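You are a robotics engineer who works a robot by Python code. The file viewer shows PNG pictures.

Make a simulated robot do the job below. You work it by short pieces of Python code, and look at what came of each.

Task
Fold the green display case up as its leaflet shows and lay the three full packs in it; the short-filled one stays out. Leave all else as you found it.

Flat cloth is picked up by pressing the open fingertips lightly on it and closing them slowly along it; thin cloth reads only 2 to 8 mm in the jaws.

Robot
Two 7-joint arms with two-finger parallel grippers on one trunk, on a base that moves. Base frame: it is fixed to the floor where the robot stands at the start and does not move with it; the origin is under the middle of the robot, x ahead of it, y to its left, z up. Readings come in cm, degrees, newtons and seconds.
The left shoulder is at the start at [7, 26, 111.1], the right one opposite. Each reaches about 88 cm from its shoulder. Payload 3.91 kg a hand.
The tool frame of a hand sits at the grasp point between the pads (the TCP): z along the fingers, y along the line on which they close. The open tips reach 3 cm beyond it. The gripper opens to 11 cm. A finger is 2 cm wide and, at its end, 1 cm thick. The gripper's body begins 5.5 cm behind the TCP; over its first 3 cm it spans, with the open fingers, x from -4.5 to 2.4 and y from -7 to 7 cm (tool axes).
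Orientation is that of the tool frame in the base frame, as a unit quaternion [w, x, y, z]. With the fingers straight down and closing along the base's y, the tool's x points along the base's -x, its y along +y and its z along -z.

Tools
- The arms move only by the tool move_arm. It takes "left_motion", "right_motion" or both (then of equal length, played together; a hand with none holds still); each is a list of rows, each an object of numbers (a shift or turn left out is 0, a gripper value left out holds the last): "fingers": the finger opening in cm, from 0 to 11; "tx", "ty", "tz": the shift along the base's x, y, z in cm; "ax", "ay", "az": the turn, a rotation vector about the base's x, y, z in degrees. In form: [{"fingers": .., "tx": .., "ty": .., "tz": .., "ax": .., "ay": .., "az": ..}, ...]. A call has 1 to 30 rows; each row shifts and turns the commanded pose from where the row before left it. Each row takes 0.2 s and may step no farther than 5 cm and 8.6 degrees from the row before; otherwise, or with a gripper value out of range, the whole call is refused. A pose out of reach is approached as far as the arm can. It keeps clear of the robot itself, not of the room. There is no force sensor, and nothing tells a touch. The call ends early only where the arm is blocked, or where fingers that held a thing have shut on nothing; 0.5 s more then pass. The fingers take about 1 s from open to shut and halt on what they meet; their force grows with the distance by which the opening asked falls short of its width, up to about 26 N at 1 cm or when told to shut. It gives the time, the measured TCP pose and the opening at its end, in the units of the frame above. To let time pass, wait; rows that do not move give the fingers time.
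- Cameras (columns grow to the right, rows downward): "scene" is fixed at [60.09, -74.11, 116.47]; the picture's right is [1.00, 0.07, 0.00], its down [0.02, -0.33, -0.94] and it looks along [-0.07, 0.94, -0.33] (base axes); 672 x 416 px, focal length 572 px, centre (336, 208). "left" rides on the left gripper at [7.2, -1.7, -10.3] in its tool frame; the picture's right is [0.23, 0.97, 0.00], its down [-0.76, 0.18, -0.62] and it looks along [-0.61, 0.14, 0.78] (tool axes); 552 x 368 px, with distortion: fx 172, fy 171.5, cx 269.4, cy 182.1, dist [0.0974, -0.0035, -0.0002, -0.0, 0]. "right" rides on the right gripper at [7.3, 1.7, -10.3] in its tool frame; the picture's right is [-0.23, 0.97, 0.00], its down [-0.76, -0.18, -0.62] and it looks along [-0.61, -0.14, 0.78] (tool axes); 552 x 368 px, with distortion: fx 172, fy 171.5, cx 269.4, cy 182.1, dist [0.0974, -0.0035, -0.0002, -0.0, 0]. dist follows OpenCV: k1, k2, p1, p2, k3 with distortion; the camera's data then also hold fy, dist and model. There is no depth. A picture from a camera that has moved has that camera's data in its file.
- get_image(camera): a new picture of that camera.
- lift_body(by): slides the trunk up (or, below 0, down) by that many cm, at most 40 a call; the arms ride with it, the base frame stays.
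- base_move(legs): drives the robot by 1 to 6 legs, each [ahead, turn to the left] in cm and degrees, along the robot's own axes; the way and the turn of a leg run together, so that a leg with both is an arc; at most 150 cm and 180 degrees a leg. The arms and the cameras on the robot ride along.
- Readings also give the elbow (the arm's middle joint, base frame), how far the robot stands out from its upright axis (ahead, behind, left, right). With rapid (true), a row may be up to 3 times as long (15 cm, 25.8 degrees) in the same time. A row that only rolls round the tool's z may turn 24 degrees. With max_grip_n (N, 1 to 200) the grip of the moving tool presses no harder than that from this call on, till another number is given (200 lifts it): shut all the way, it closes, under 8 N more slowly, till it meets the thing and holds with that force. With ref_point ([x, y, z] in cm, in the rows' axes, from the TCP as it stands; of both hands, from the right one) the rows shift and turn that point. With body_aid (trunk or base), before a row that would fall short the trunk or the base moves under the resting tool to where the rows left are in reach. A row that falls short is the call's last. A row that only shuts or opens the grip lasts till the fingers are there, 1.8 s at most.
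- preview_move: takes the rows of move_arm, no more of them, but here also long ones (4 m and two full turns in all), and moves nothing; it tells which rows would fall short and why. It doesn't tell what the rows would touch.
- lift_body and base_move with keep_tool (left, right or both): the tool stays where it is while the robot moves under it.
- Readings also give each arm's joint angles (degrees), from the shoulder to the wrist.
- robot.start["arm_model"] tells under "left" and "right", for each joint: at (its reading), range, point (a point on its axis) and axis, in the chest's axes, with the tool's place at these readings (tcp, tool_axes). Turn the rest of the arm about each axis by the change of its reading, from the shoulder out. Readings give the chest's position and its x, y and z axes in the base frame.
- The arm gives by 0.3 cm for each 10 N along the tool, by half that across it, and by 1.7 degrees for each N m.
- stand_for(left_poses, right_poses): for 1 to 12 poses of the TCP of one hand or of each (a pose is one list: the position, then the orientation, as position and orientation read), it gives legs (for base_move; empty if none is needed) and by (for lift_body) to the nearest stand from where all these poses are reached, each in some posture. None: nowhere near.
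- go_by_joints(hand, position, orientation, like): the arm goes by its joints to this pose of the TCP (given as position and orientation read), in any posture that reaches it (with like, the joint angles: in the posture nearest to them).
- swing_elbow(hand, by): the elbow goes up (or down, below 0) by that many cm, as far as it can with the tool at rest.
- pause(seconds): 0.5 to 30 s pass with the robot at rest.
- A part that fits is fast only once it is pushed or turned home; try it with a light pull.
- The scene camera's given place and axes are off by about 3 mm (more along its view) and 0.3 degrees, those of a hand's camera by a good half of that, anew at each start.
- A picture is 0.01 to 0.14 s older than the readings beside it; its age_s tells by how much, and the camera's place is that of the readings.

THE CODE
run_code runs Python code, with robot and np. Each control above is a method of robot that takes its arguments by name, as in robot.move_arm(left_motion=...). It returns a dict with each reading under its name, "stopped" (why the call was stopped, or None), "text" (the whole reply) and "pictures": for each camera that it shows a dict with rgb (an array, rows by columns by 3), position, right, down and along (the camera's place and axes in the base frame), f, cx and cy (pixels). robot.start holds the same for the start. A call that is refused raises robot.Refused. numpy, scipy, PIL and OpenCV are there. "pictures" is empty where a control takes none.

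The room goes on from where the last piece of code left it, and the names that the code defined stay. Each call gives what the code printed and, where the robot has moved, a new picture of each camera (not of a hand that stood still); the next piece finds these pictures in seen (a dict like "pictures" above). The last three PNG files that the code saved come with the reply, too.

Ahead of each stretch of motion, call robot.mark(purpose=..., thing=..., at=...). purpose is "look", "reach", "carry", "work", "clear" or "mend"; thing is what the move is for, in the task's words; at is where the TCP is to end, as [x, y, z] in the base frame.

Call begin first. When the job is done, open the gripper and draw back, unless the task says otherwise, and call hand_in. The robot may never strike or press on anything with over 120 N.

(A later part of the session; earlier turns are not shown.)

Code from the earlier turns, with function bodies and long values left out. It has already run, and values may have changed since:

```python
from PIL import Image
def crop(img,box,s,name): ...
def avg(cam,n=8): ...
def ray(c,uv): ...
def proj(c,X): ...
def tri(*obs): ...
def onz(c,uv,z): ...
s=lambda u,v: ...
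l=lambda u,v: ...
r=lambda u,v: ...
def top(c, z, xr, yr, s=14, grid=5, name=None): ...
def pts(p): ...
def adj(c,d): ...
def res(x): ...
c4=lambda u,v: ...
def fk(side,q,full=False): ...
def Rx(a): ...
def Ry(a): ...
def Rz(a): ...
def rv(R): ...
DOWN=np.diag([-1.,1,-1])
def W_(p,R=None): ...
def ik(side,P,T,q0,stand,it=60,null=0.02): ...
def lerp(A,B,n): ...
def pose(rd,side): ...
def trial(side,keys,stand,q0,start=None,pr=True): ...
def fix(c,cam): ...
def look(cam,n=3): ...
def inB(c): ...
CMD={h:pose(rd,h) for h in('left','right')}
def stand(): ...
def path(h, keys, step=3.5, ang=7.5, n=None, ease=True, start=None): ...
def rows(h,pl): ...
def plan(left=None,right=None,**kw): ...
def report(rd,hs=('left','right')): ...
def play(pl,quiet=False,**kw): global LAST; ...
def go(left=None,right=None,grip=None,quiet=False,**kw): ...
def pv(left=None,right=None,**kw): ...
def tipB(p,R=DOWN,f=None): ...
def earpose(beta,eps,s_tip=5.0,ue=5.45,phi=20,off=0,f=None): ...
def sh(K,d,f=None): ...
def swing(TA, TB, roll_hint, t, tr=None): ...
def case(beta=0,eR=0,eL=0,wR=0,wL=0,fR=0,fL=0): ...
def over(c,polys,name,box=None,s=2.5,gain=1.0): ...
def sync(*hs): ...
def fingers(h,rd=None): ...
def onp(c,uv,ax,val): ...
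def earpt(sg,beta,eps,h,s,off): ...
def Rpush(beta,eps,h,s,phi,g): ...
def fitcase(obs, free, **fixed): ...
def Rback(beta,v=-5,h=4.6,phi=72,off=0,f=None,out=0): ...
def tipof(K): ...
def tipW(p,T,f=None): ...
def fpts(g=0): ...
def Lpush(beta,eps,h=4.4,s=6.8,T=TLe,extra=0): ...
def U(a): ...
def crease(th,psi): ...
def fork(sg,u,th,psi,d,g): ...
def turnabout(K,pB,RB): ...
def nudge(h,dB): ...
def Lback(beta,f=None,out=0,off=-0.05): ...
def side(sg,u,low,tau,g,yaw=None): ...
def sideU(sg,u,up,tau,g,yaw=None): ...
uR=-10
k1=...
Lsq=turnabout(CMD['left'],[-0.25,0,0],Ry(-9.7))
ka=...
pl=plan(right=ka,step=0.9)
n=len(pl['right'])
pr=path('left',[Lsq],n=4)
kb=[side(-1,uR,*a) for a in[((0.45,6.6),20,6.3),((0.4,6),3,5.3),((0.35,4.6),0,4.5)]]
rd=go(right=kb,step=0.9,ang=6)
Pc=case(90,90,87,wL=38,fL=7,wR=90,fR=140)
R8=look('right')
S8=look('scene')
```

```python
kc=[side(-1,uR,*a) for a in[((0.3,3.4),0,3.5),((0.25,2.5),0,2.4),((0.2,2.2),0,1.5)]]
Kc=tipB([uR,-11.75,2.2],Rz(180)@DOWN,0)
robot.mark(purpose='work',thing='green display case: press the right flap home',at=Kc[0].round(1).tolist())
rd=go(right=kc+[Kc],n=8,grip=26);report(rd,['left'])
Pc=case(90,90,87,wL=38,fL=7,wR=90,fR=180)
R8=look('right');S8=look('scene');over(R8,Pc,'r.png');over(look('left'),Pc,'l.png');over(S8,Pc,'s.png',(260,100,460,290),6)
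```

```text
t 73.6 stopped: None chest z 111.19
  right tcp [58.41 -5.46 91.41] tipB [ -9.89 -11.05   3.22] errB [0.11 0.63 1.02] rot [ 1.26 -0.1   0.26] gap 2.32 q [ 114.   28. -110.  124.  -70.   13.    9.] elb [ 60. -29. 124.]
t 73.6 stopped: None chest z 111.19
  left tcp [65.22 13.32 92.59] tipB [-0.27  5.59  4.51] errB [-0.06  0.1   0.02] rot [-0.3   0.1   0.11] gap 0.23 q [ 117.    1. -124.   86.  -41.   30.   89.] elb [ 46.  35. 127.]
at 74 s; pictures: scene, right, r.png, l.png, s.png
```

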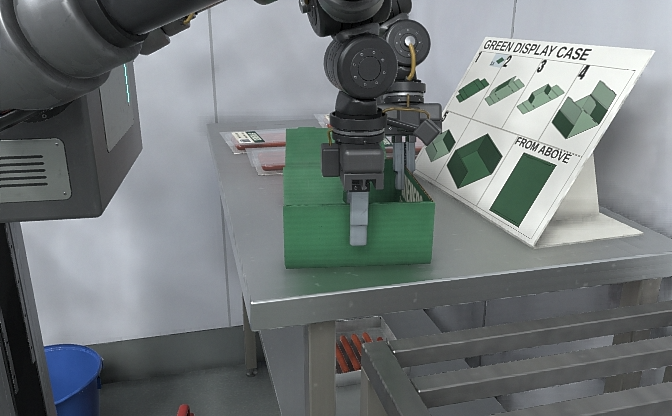

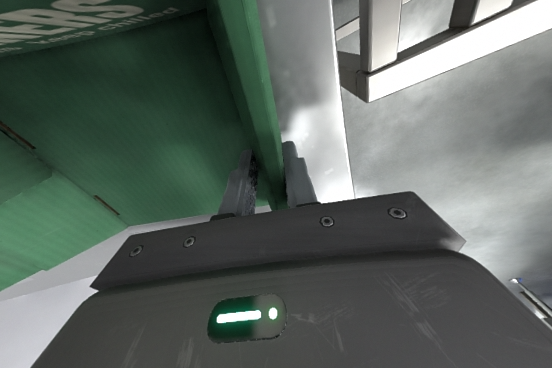

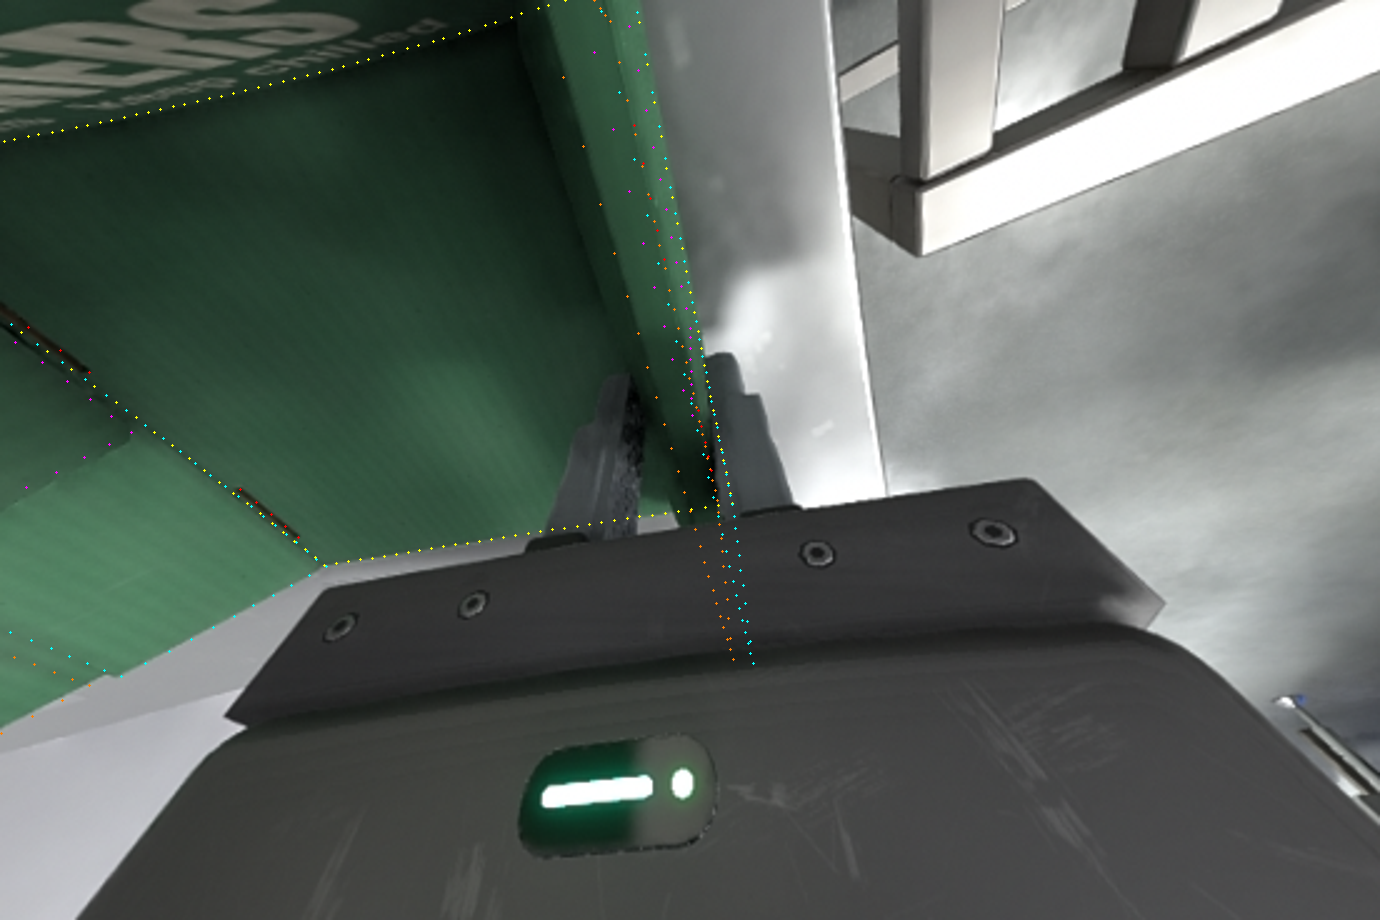

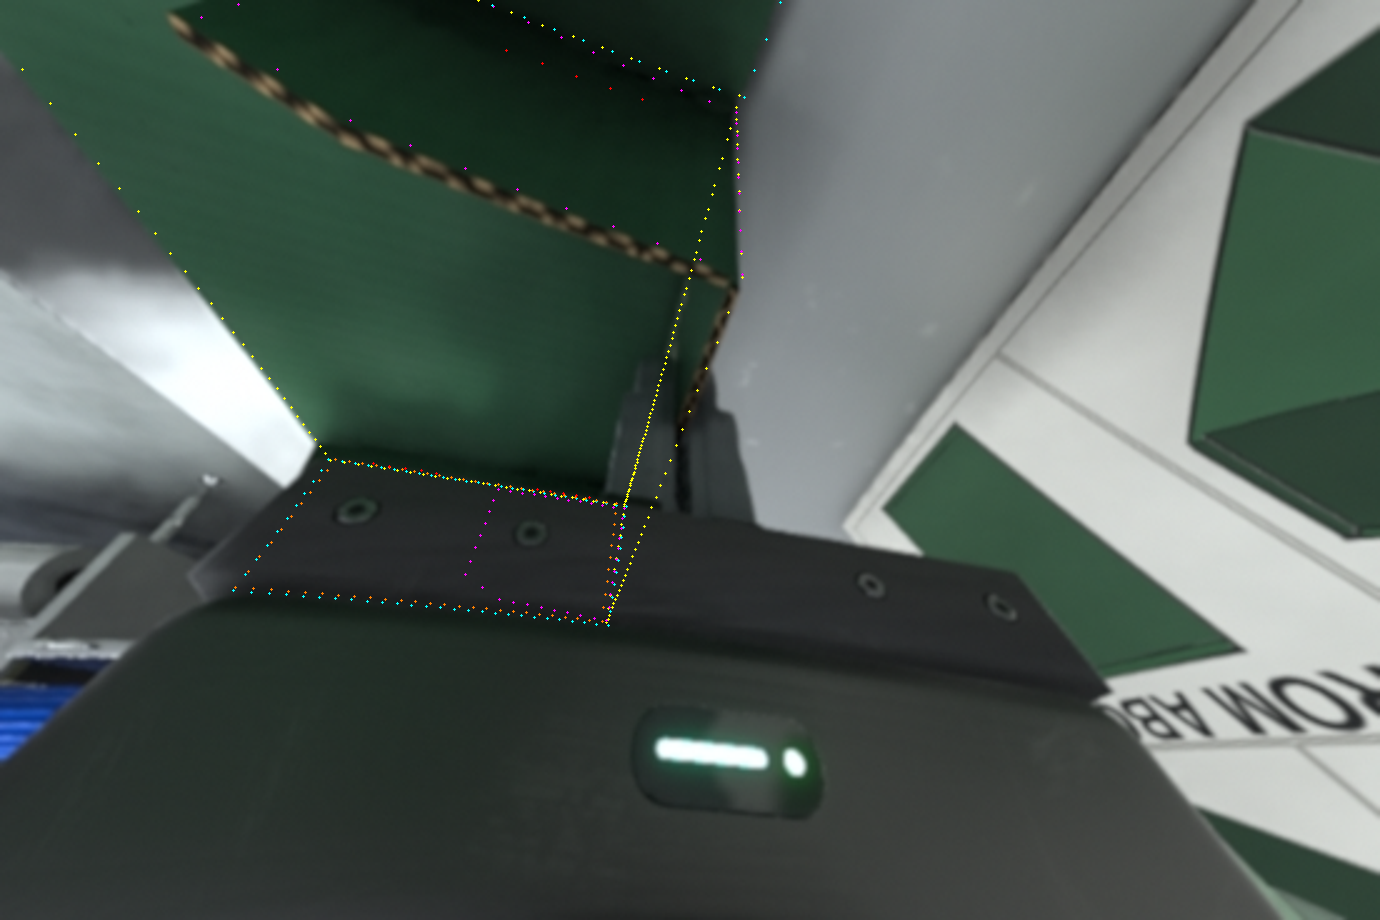

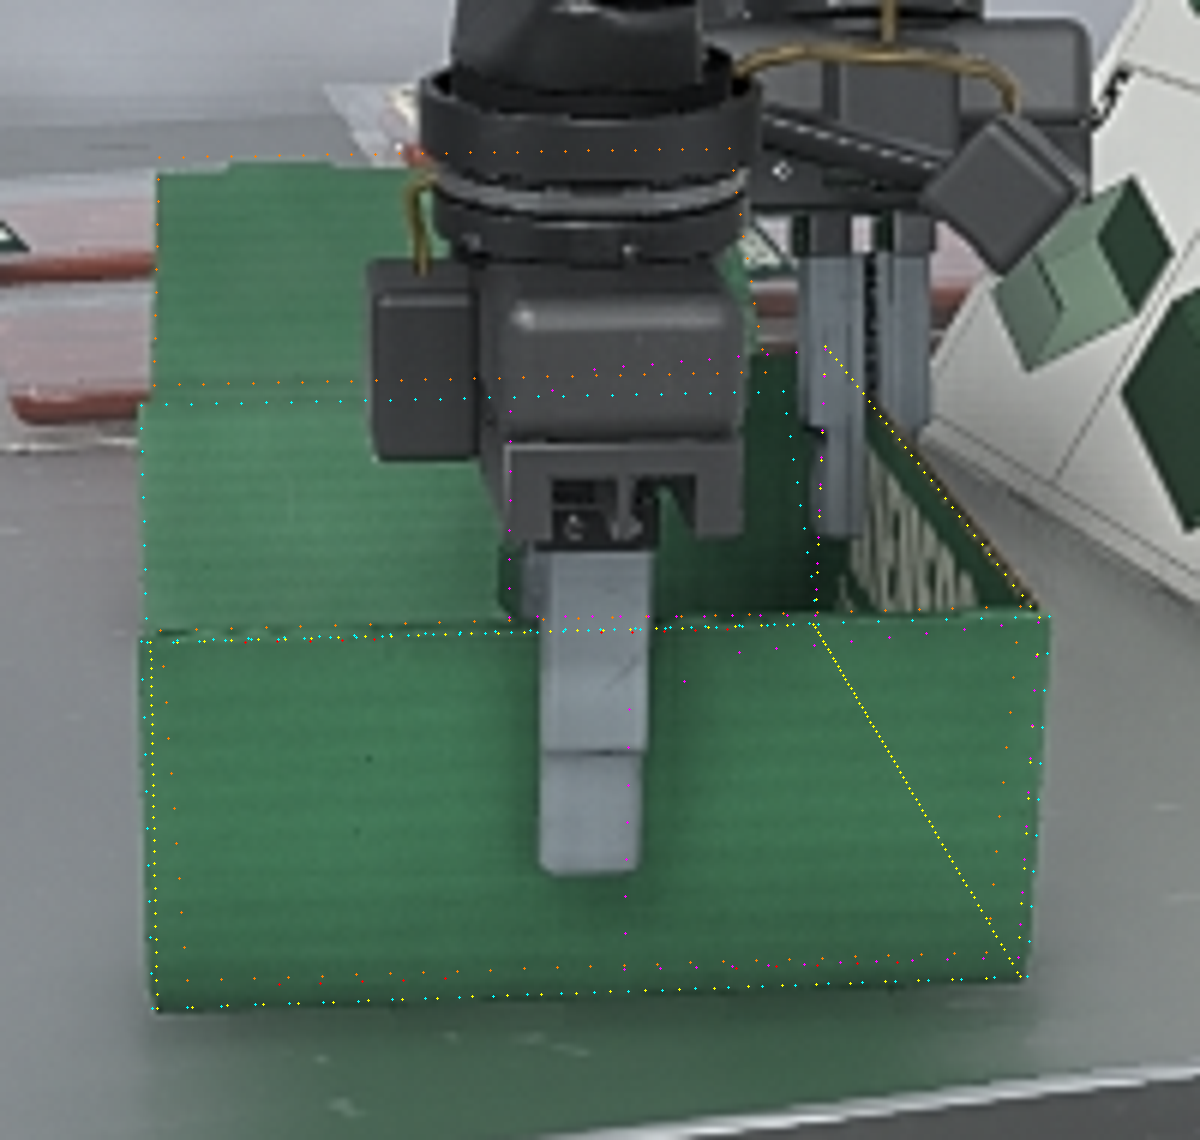

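```python
Kc=tipB([uR,-11.65,3.35],Rz(180)@DOWN,0)
robot.mark(purpose='work',thing='green display case: press the right flap home',at=Kc[0].round(1).tolist())
rd=go(right=[Kc],n=3);report(rd,['left'])
R8=look('right');S8=look('scene');over(R8,Pc,'r.png');over(look('left'),Pc,'l.png');over(S8,Pc,'s.png',(260,100,460,290),6)
```

```text
t 74.5 stopped: None chest z 111.13
  right tcp [58.47 -5.89 91.44] tipB [ -9.9  -11.51   3.25] errB [ 0.1  0.1 -0.1] rot [0.92 0.04 0.14] gap 2.31 q [ 114.   28. -110.  124.  -70.   13.   10.] elb [ 59. -30. 124.]
t 74.5 stopped: None chest z 111.13
  left tcp [65.32 13.01 92.59] tipB [-0.23  5.24  4.51] errB [-0.01 -0.22  0.02] rot [-0.69  0.21  0.1 ] gap 0.23 q [ 117.    2. -124.   86.  -41.   30.   89.] elb [ 46.  35. 127.]
at 75 s; pictures: scene, right, left, r.png, l.png, s.png
```

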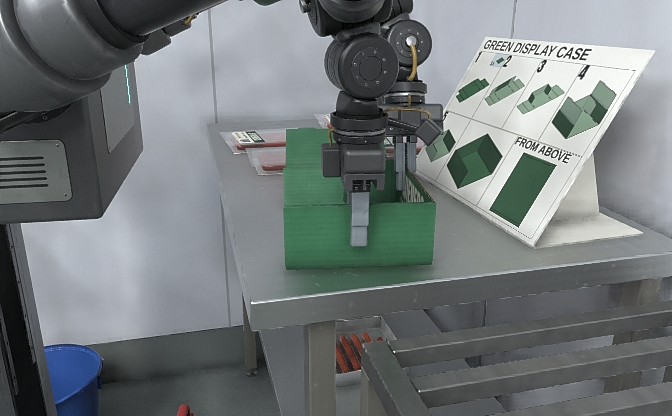

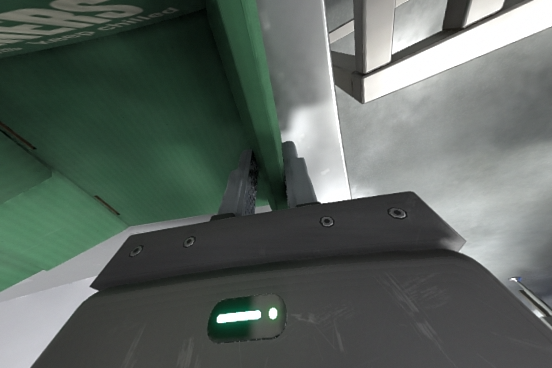

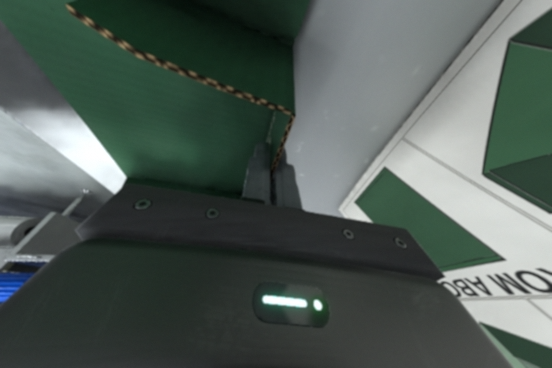

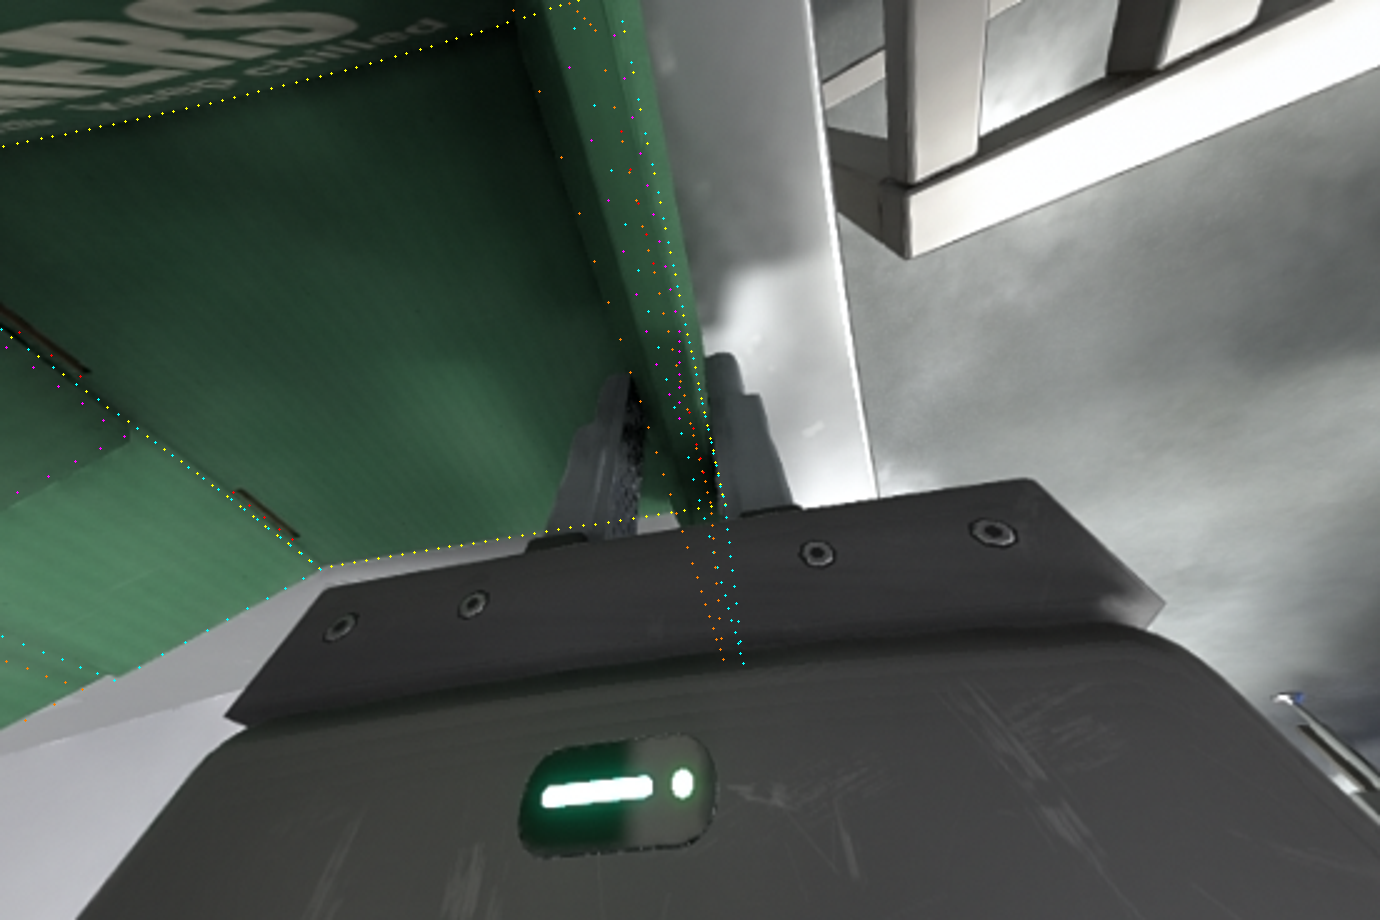

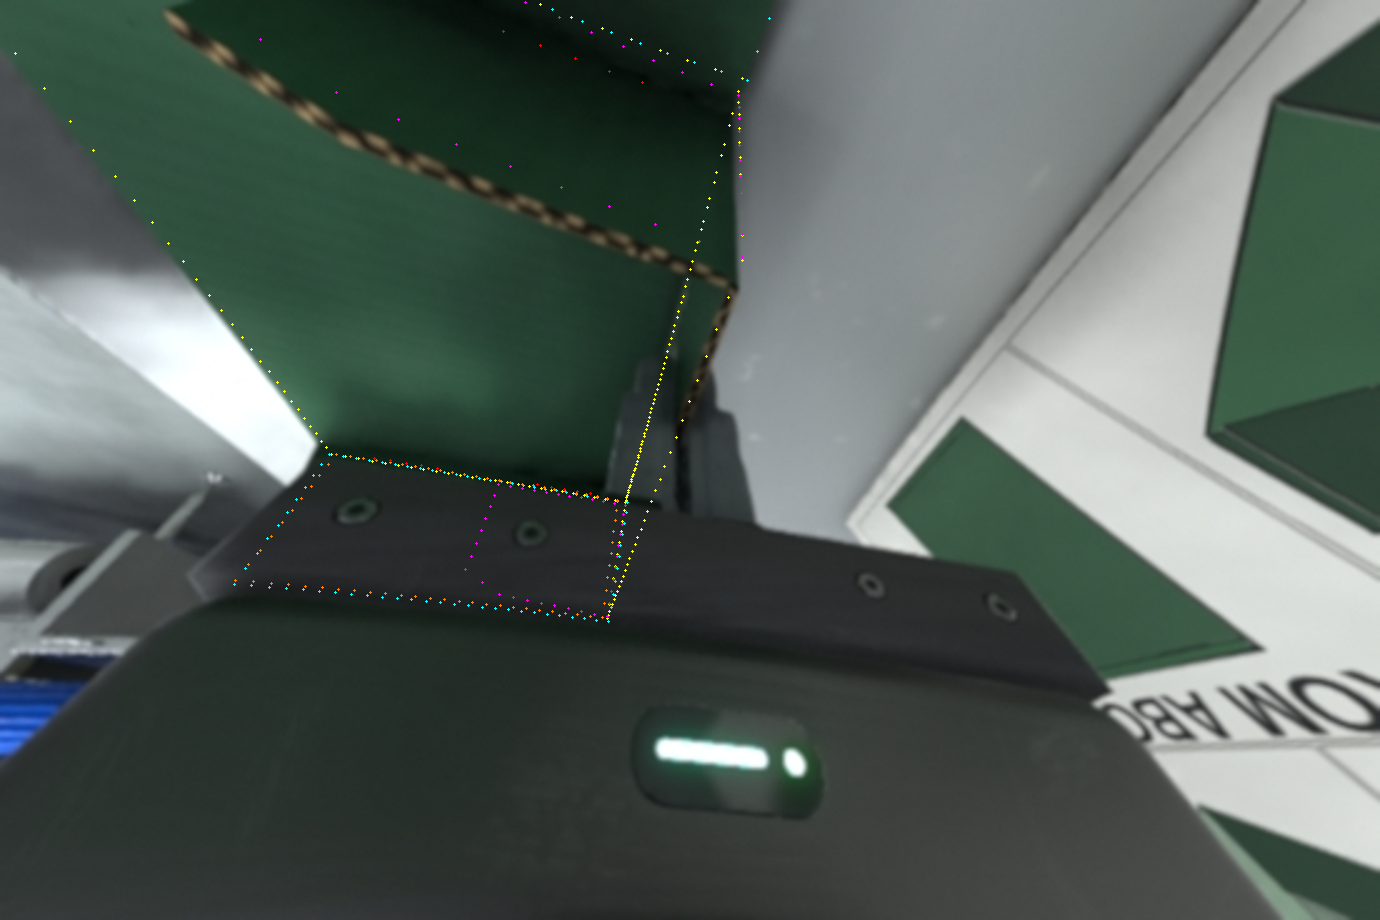

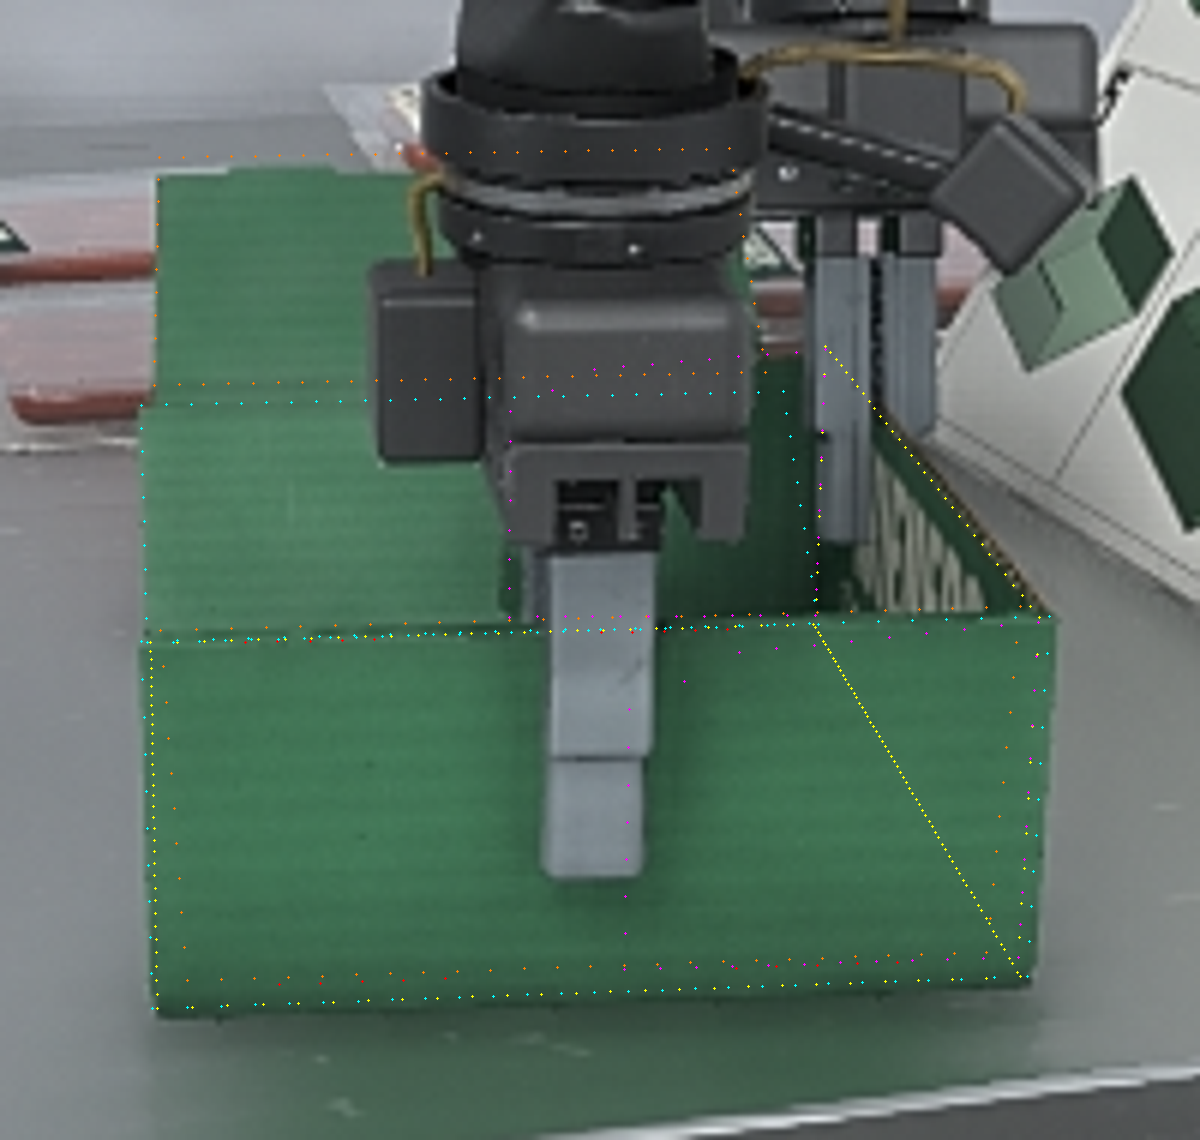

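```python
R9=look('right',10);L9=look('left',10)
def enh(c,box,s,name,lo=None,hi=None):
    g=c['rgb'][box[1]:box[3],box[0]:box[2]].astype(float);lo=lo if lo is not None else np.percentile(g[...,1],1);hi=hi or np.percentile(g[...,1],80)
    g=(np.clip((g-lo*0.6)/(hi-lo*0.6),0,1)**0.8*255).astype(np.uint8)
    Image.fromarray(g).resize((int(g.shape[1]*s),int(g.shape[0]*s)),Image.BICUBIC).save(name)
enh(R9,(170,0,330,220),5,'a.png',hi=130);enh(L9,(100,150,290,230),7,'b.png',hi=70)
print(inB(R9)['position'])
for uv in [(515,30),(560,180),(600,310),(640,420),(675,512)]:print(onp(R9,l(*uv),2,0.15))
for uv in [(545,5),(610,310)]:print('in top',onp(R9,l(*uv),2,8.4))
for uv in [(637,5),(695,310)]:print('out top',onp(R9,l(*uv),2,8.3))
```

```text
[ -2.44 -13.3   16.44]
[-0.42 -9.29  0.15]
[-3.53 -9.14  0.15]
[-7.58 -9.    0.15]
[-12.72  -9.11   0.15]
[-18.9   -9.34   0.15]
in top [ -1.33 -11.79   8.4 ]
in top [ -5.02 -11.36   8.4 ]
out top [ -1.56 -12.9    8.3 ]
out top [ -5.4  -12.91   8.3 ]
at 75 s; pictures: a.png, b.png
```

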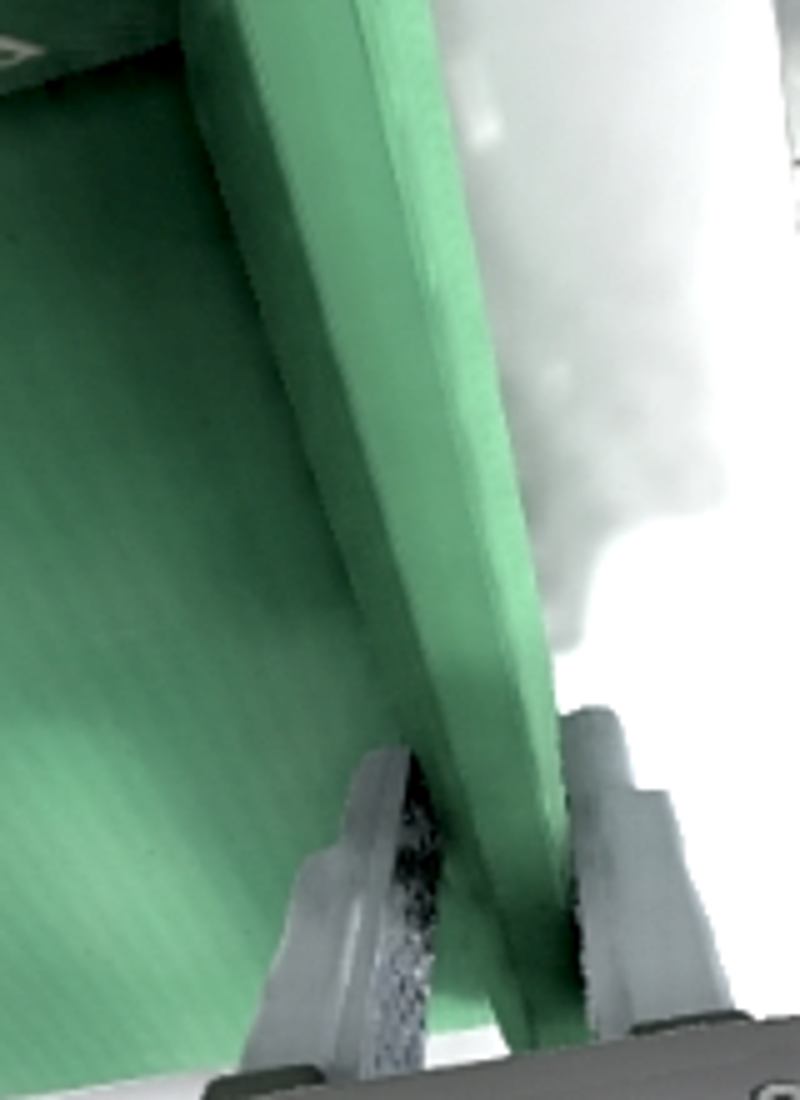

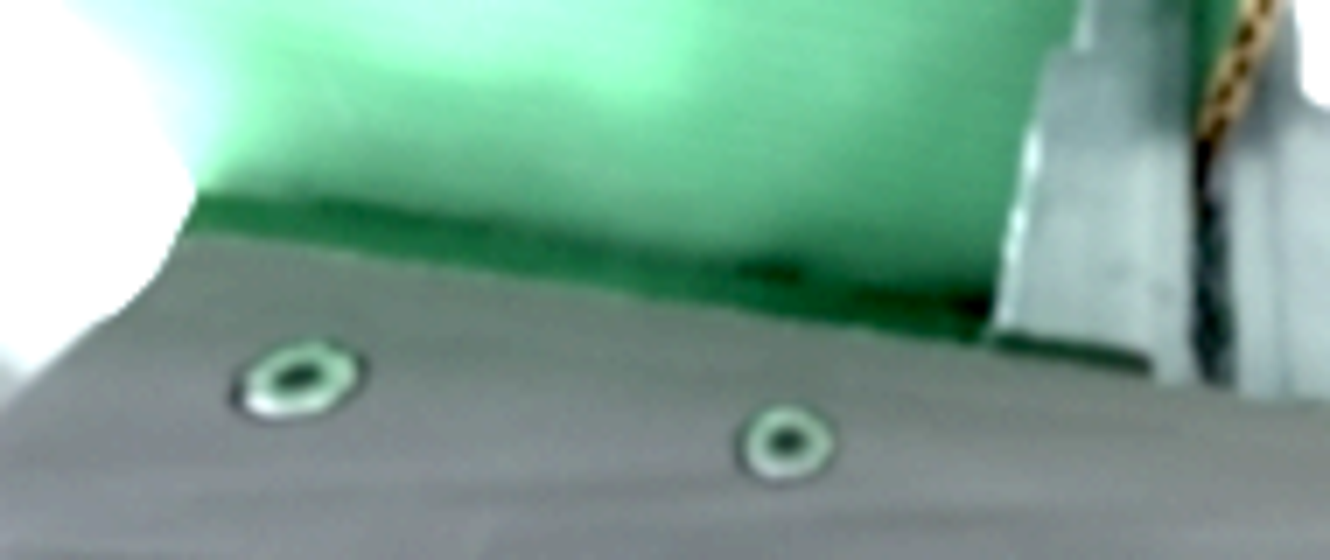

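```python
Kc=tipB([uR,-11.6,3.42],Rx(8)@Rz(180)@DOWN,0)
robot.mark(purpose='work',thing='green display case: ease the right tabs to the slots',at=Kc[0].round(1).tolist())
rd=go(right=[Kc],n=5);report(rd,['left'])
R8=look('right');S8=look('scene');over(R8,Pc,'r.png');over(look('left'),Pc,'l.png');over(S8,Pc,'s.png',(260,100,460,290),6)
```

```text
t 76.2 stopped: None chest z 111.15
  right tcp [58.59 -6.21 91.54] tipB [ -9.83 -11.52   3.37] errB [ 0.17  0.13 -0.04] rot [-0.87  0.02  0.05] gap 1.42 q [ 113.   34. -108.  126.  -67.   12.    7.] elb [ 59. -33. 123.]
t 76.2 stopped: None chest z 111.15
  left tcp [65.22 13.21 92.6 ] tipB [-0.3   5.48  4.52] errB [-0.08 -0.01  0.03] rot [-0.2   0.31 -0.08] gap 0.24 q [ 117.    1. -124.   86.  -41.   31.   89.] elb [ 46.  35. 127.]
at 76 s; pictures: scene, right, r.png, l.png, s.png
```

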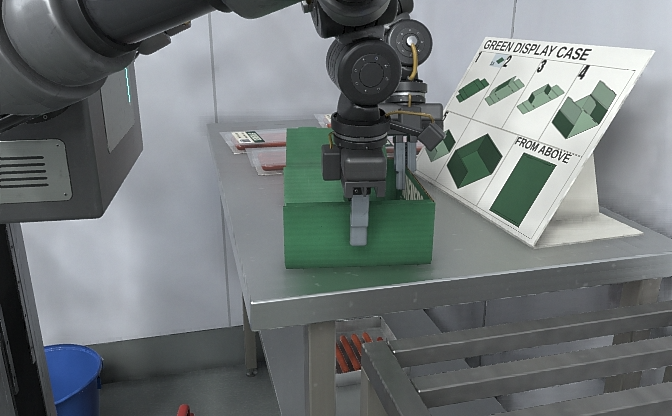

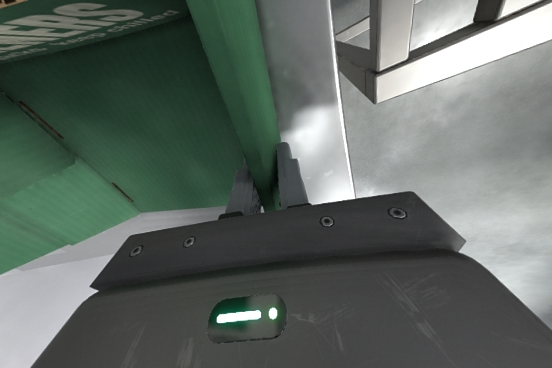

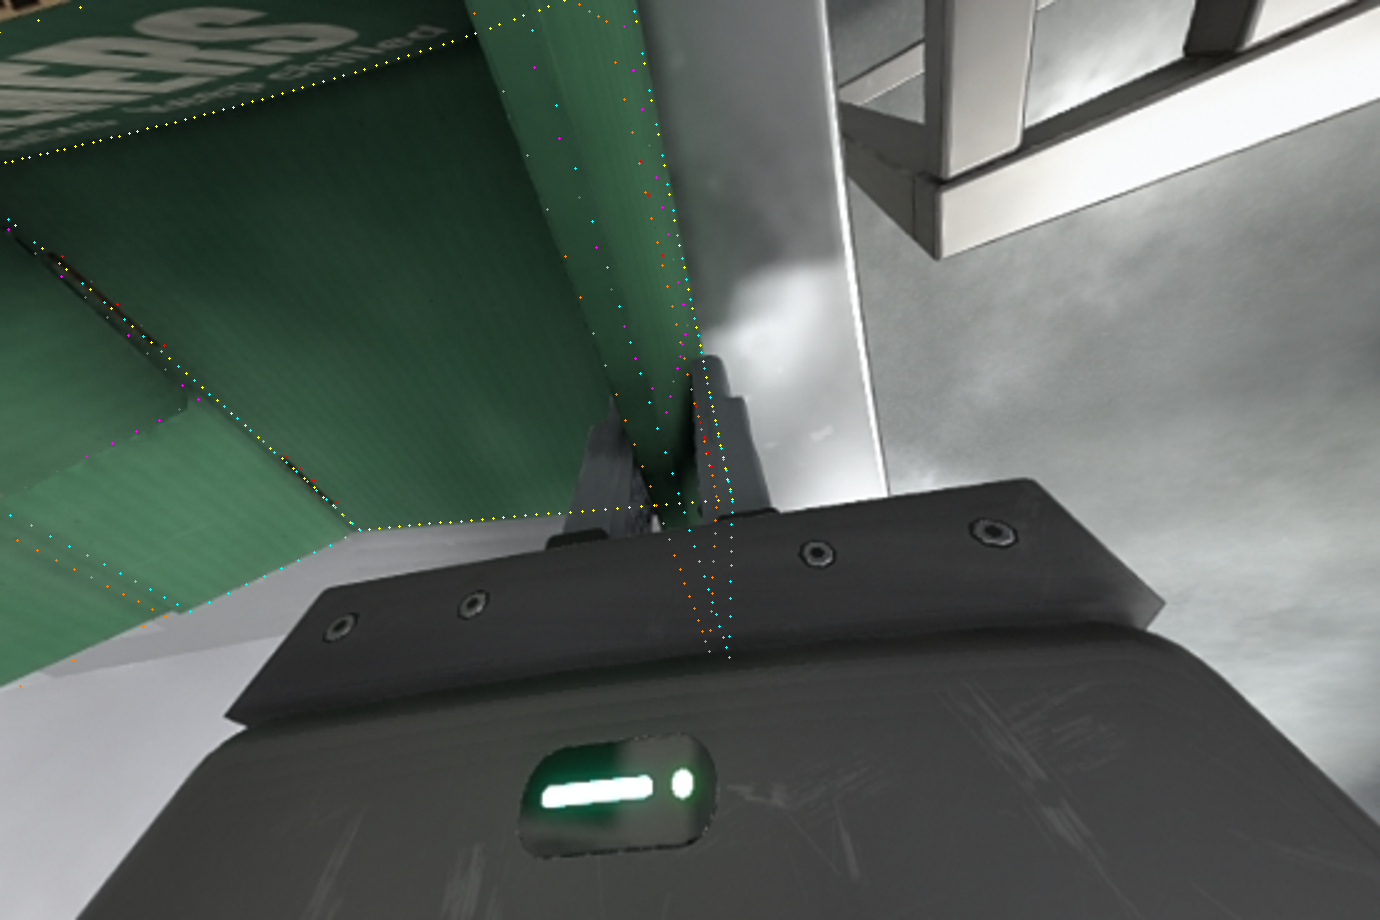

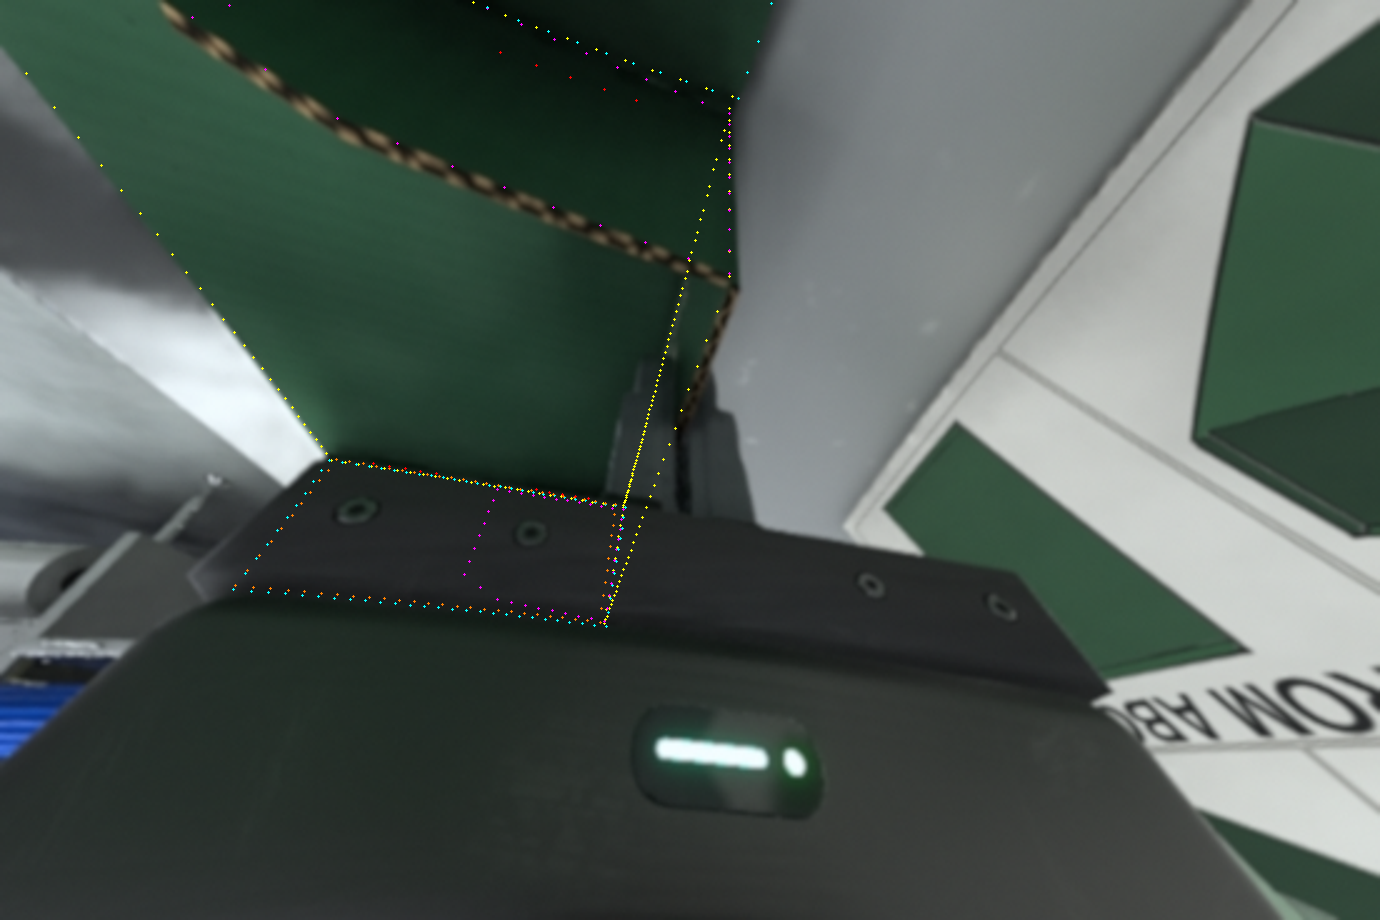

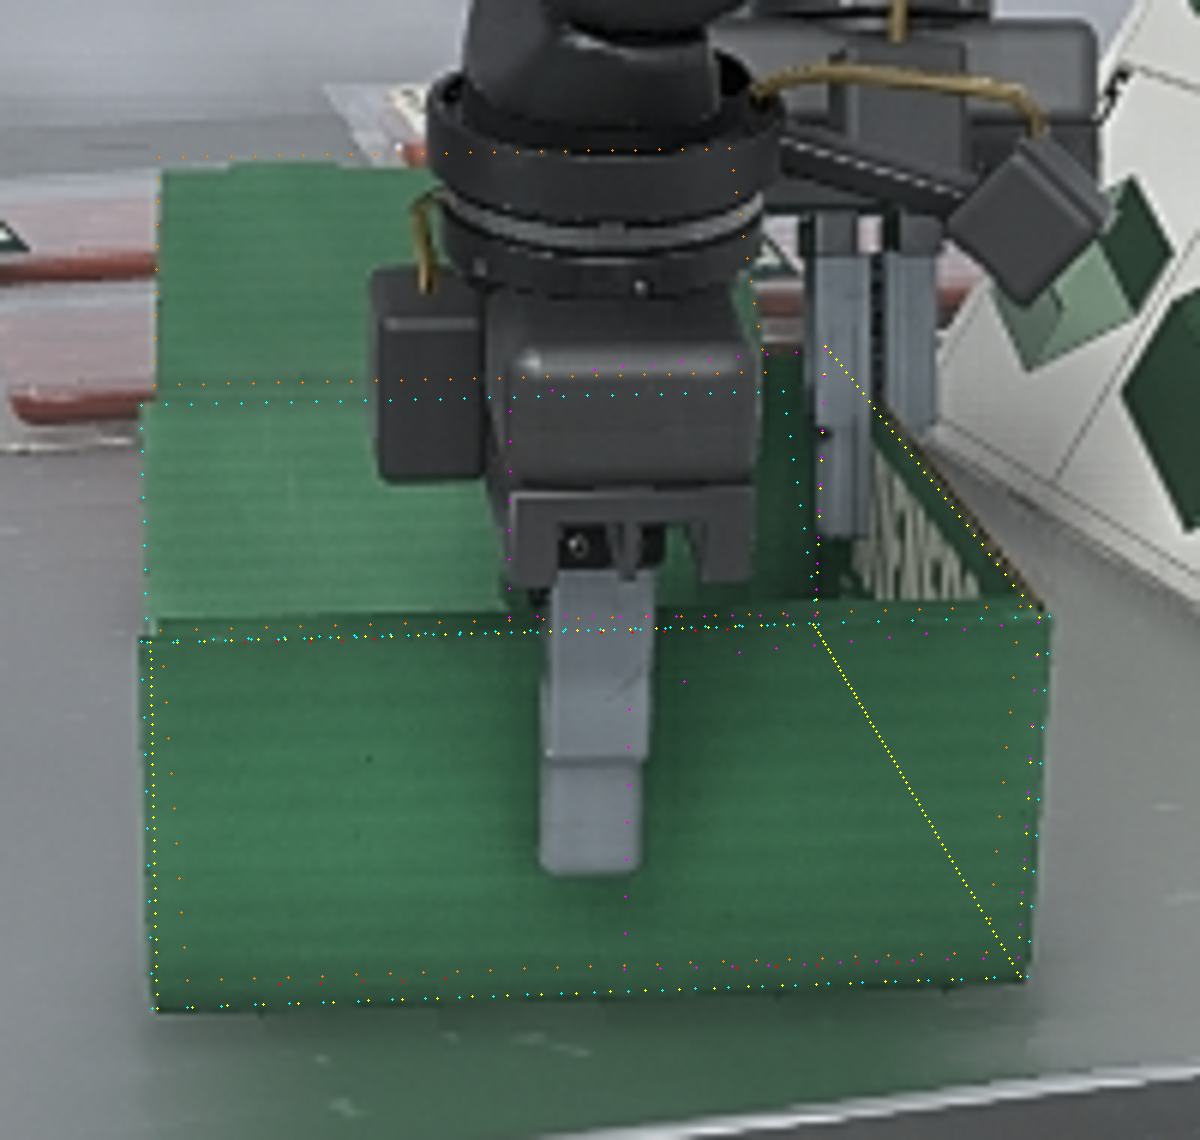

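```python
Kc=tipB([uR,-11.8,3.35],Rz(180)@DOWN,0)
robot.mark(purpose='work',thing='green display case: press the right tabs home',at=Kc[0].round(1).tolist())
rd=go(right=[Kc],n=5);report(rd,['left'])
R8=look('right');S8=look('scene');over(R8,Pc,'r.png');over(S8,Pc,'s.png',(260,100,460,290),6)
```

```text
t 77.7 stopped: None chest z 111.22
  right tcp [58.49 -5.99 91.53] tipB [ -9.9  -11.61   3.34] errB [ 0.1   0.14 -0.01] rot [ 0.92  0.04 -0.09] gap 1.42 q [ 115.   28. -110.  124.  -70.   13.   10.] elb [ 59. -29. 125.]
t 77.7 stopped: None chest z 111.22
  left tcp [65.2  13.17 92.56] tipB [-0.32  5.44  4.48] errB [-0.1  -0.04 -0.01] rot [-0.28  0.24  0.01] gap 0.24 q [ 117.    2. -124.   86.  -41.   31.   89.] elb [ 46.  35. 127.]
at 78 s; pictures: scene, right, r.png, s.png
```

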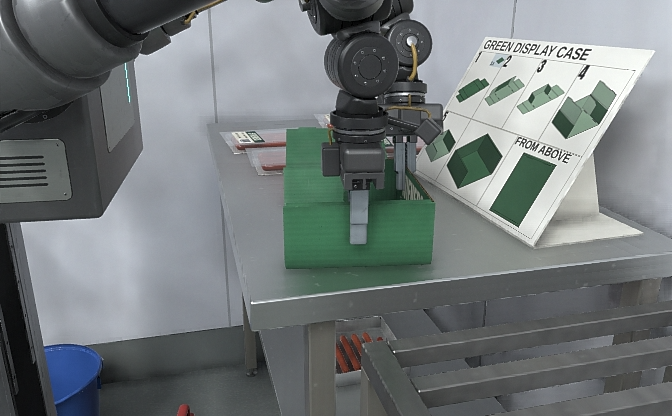

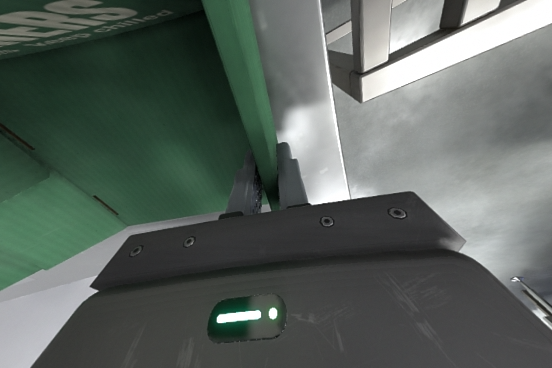

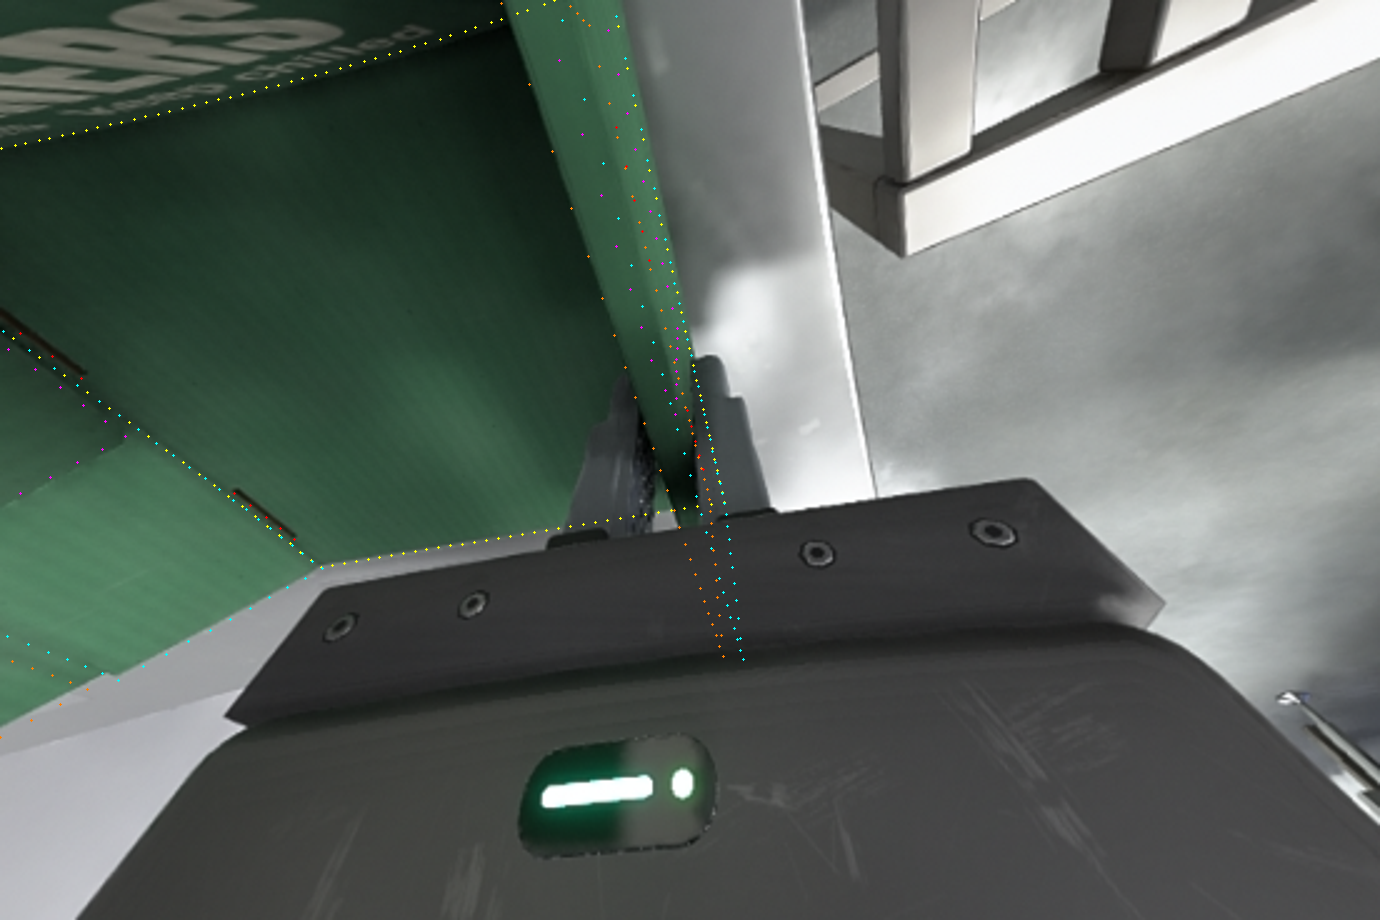

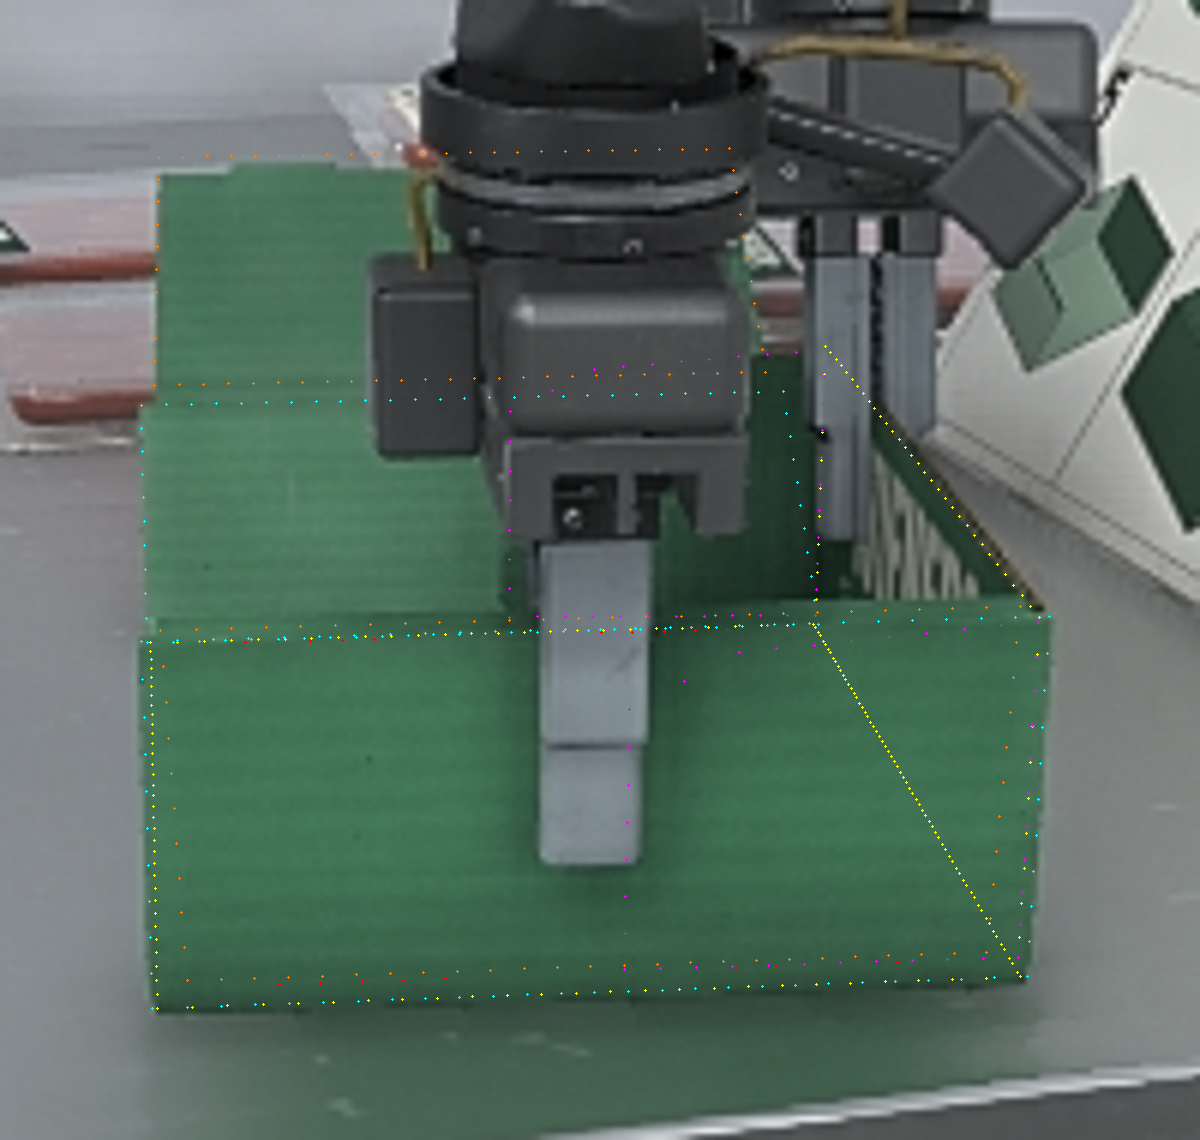

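```python
T1=Rx(1)@Rz(180)@DOWN
robot.mark(purpose='work',thing='green display case: press the right tabs home',at=tipB([uR,-11.75,1.3],T1)[0].round(1).tolist())
rd=go(right=[tipB([uR,-11.5,3.2],T1,2.6),tipB([uR,-11.4,1.15],T1,2.7)],n=5)
over(look('left',1),Pc,'l.png');over(look('right',1),Pc,'r0.png')
rd=go(right=[tipB([uR,-11.55,1.2],T1,1.6),tipB([uR,-11.75,1.3],Rx(2)@Rz(180)@DOWN,0)],n=5,grip=200);report(rd,['left'])
R8=look('right');S8=look('scene');over(R8,Pc,'r.png')
```

```text
t 79.1 stopped: None chest z 111.22
  right tcp [58.33 -5.71 89.17] tipB [-10.01 -11.32   0.98] errB [-0.01  0.1  -0.17] rot [-0.31  0.06 -0.09] gap 2.66 q [ 112.   27. -111.  124.  -70.   10.   10.] elb [ 60. -28. 123.]
t 80.7 stopped: None chest z 111.21
  right tcp [58.46 -6.25 89.31] tipB [ -9.97 -11.84   1.12] errB [ 0.03 -0.05 -0.18] rot [-0.73  0.14 -0.31] gap 0.96 q [ 112.   28. -111.  124.  -70.   10.   10.] elb [ 60. -29. 123.]
t 80.7 stopped: None chest z 111.21
  left tcp [65.38 13.22 92.72] tipB [-0.14  5.48  4.63] errB [ 0.08 -0.02  0.15] rot [-0.03  0.28 -0.16] gap 0.23 q [ 117.    1. -124.   86.  -41.   31.   88.] elb [ 46.  35. 127.]
at 81 s; pictures: scene, right, l.png, r0.png, r.png
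```

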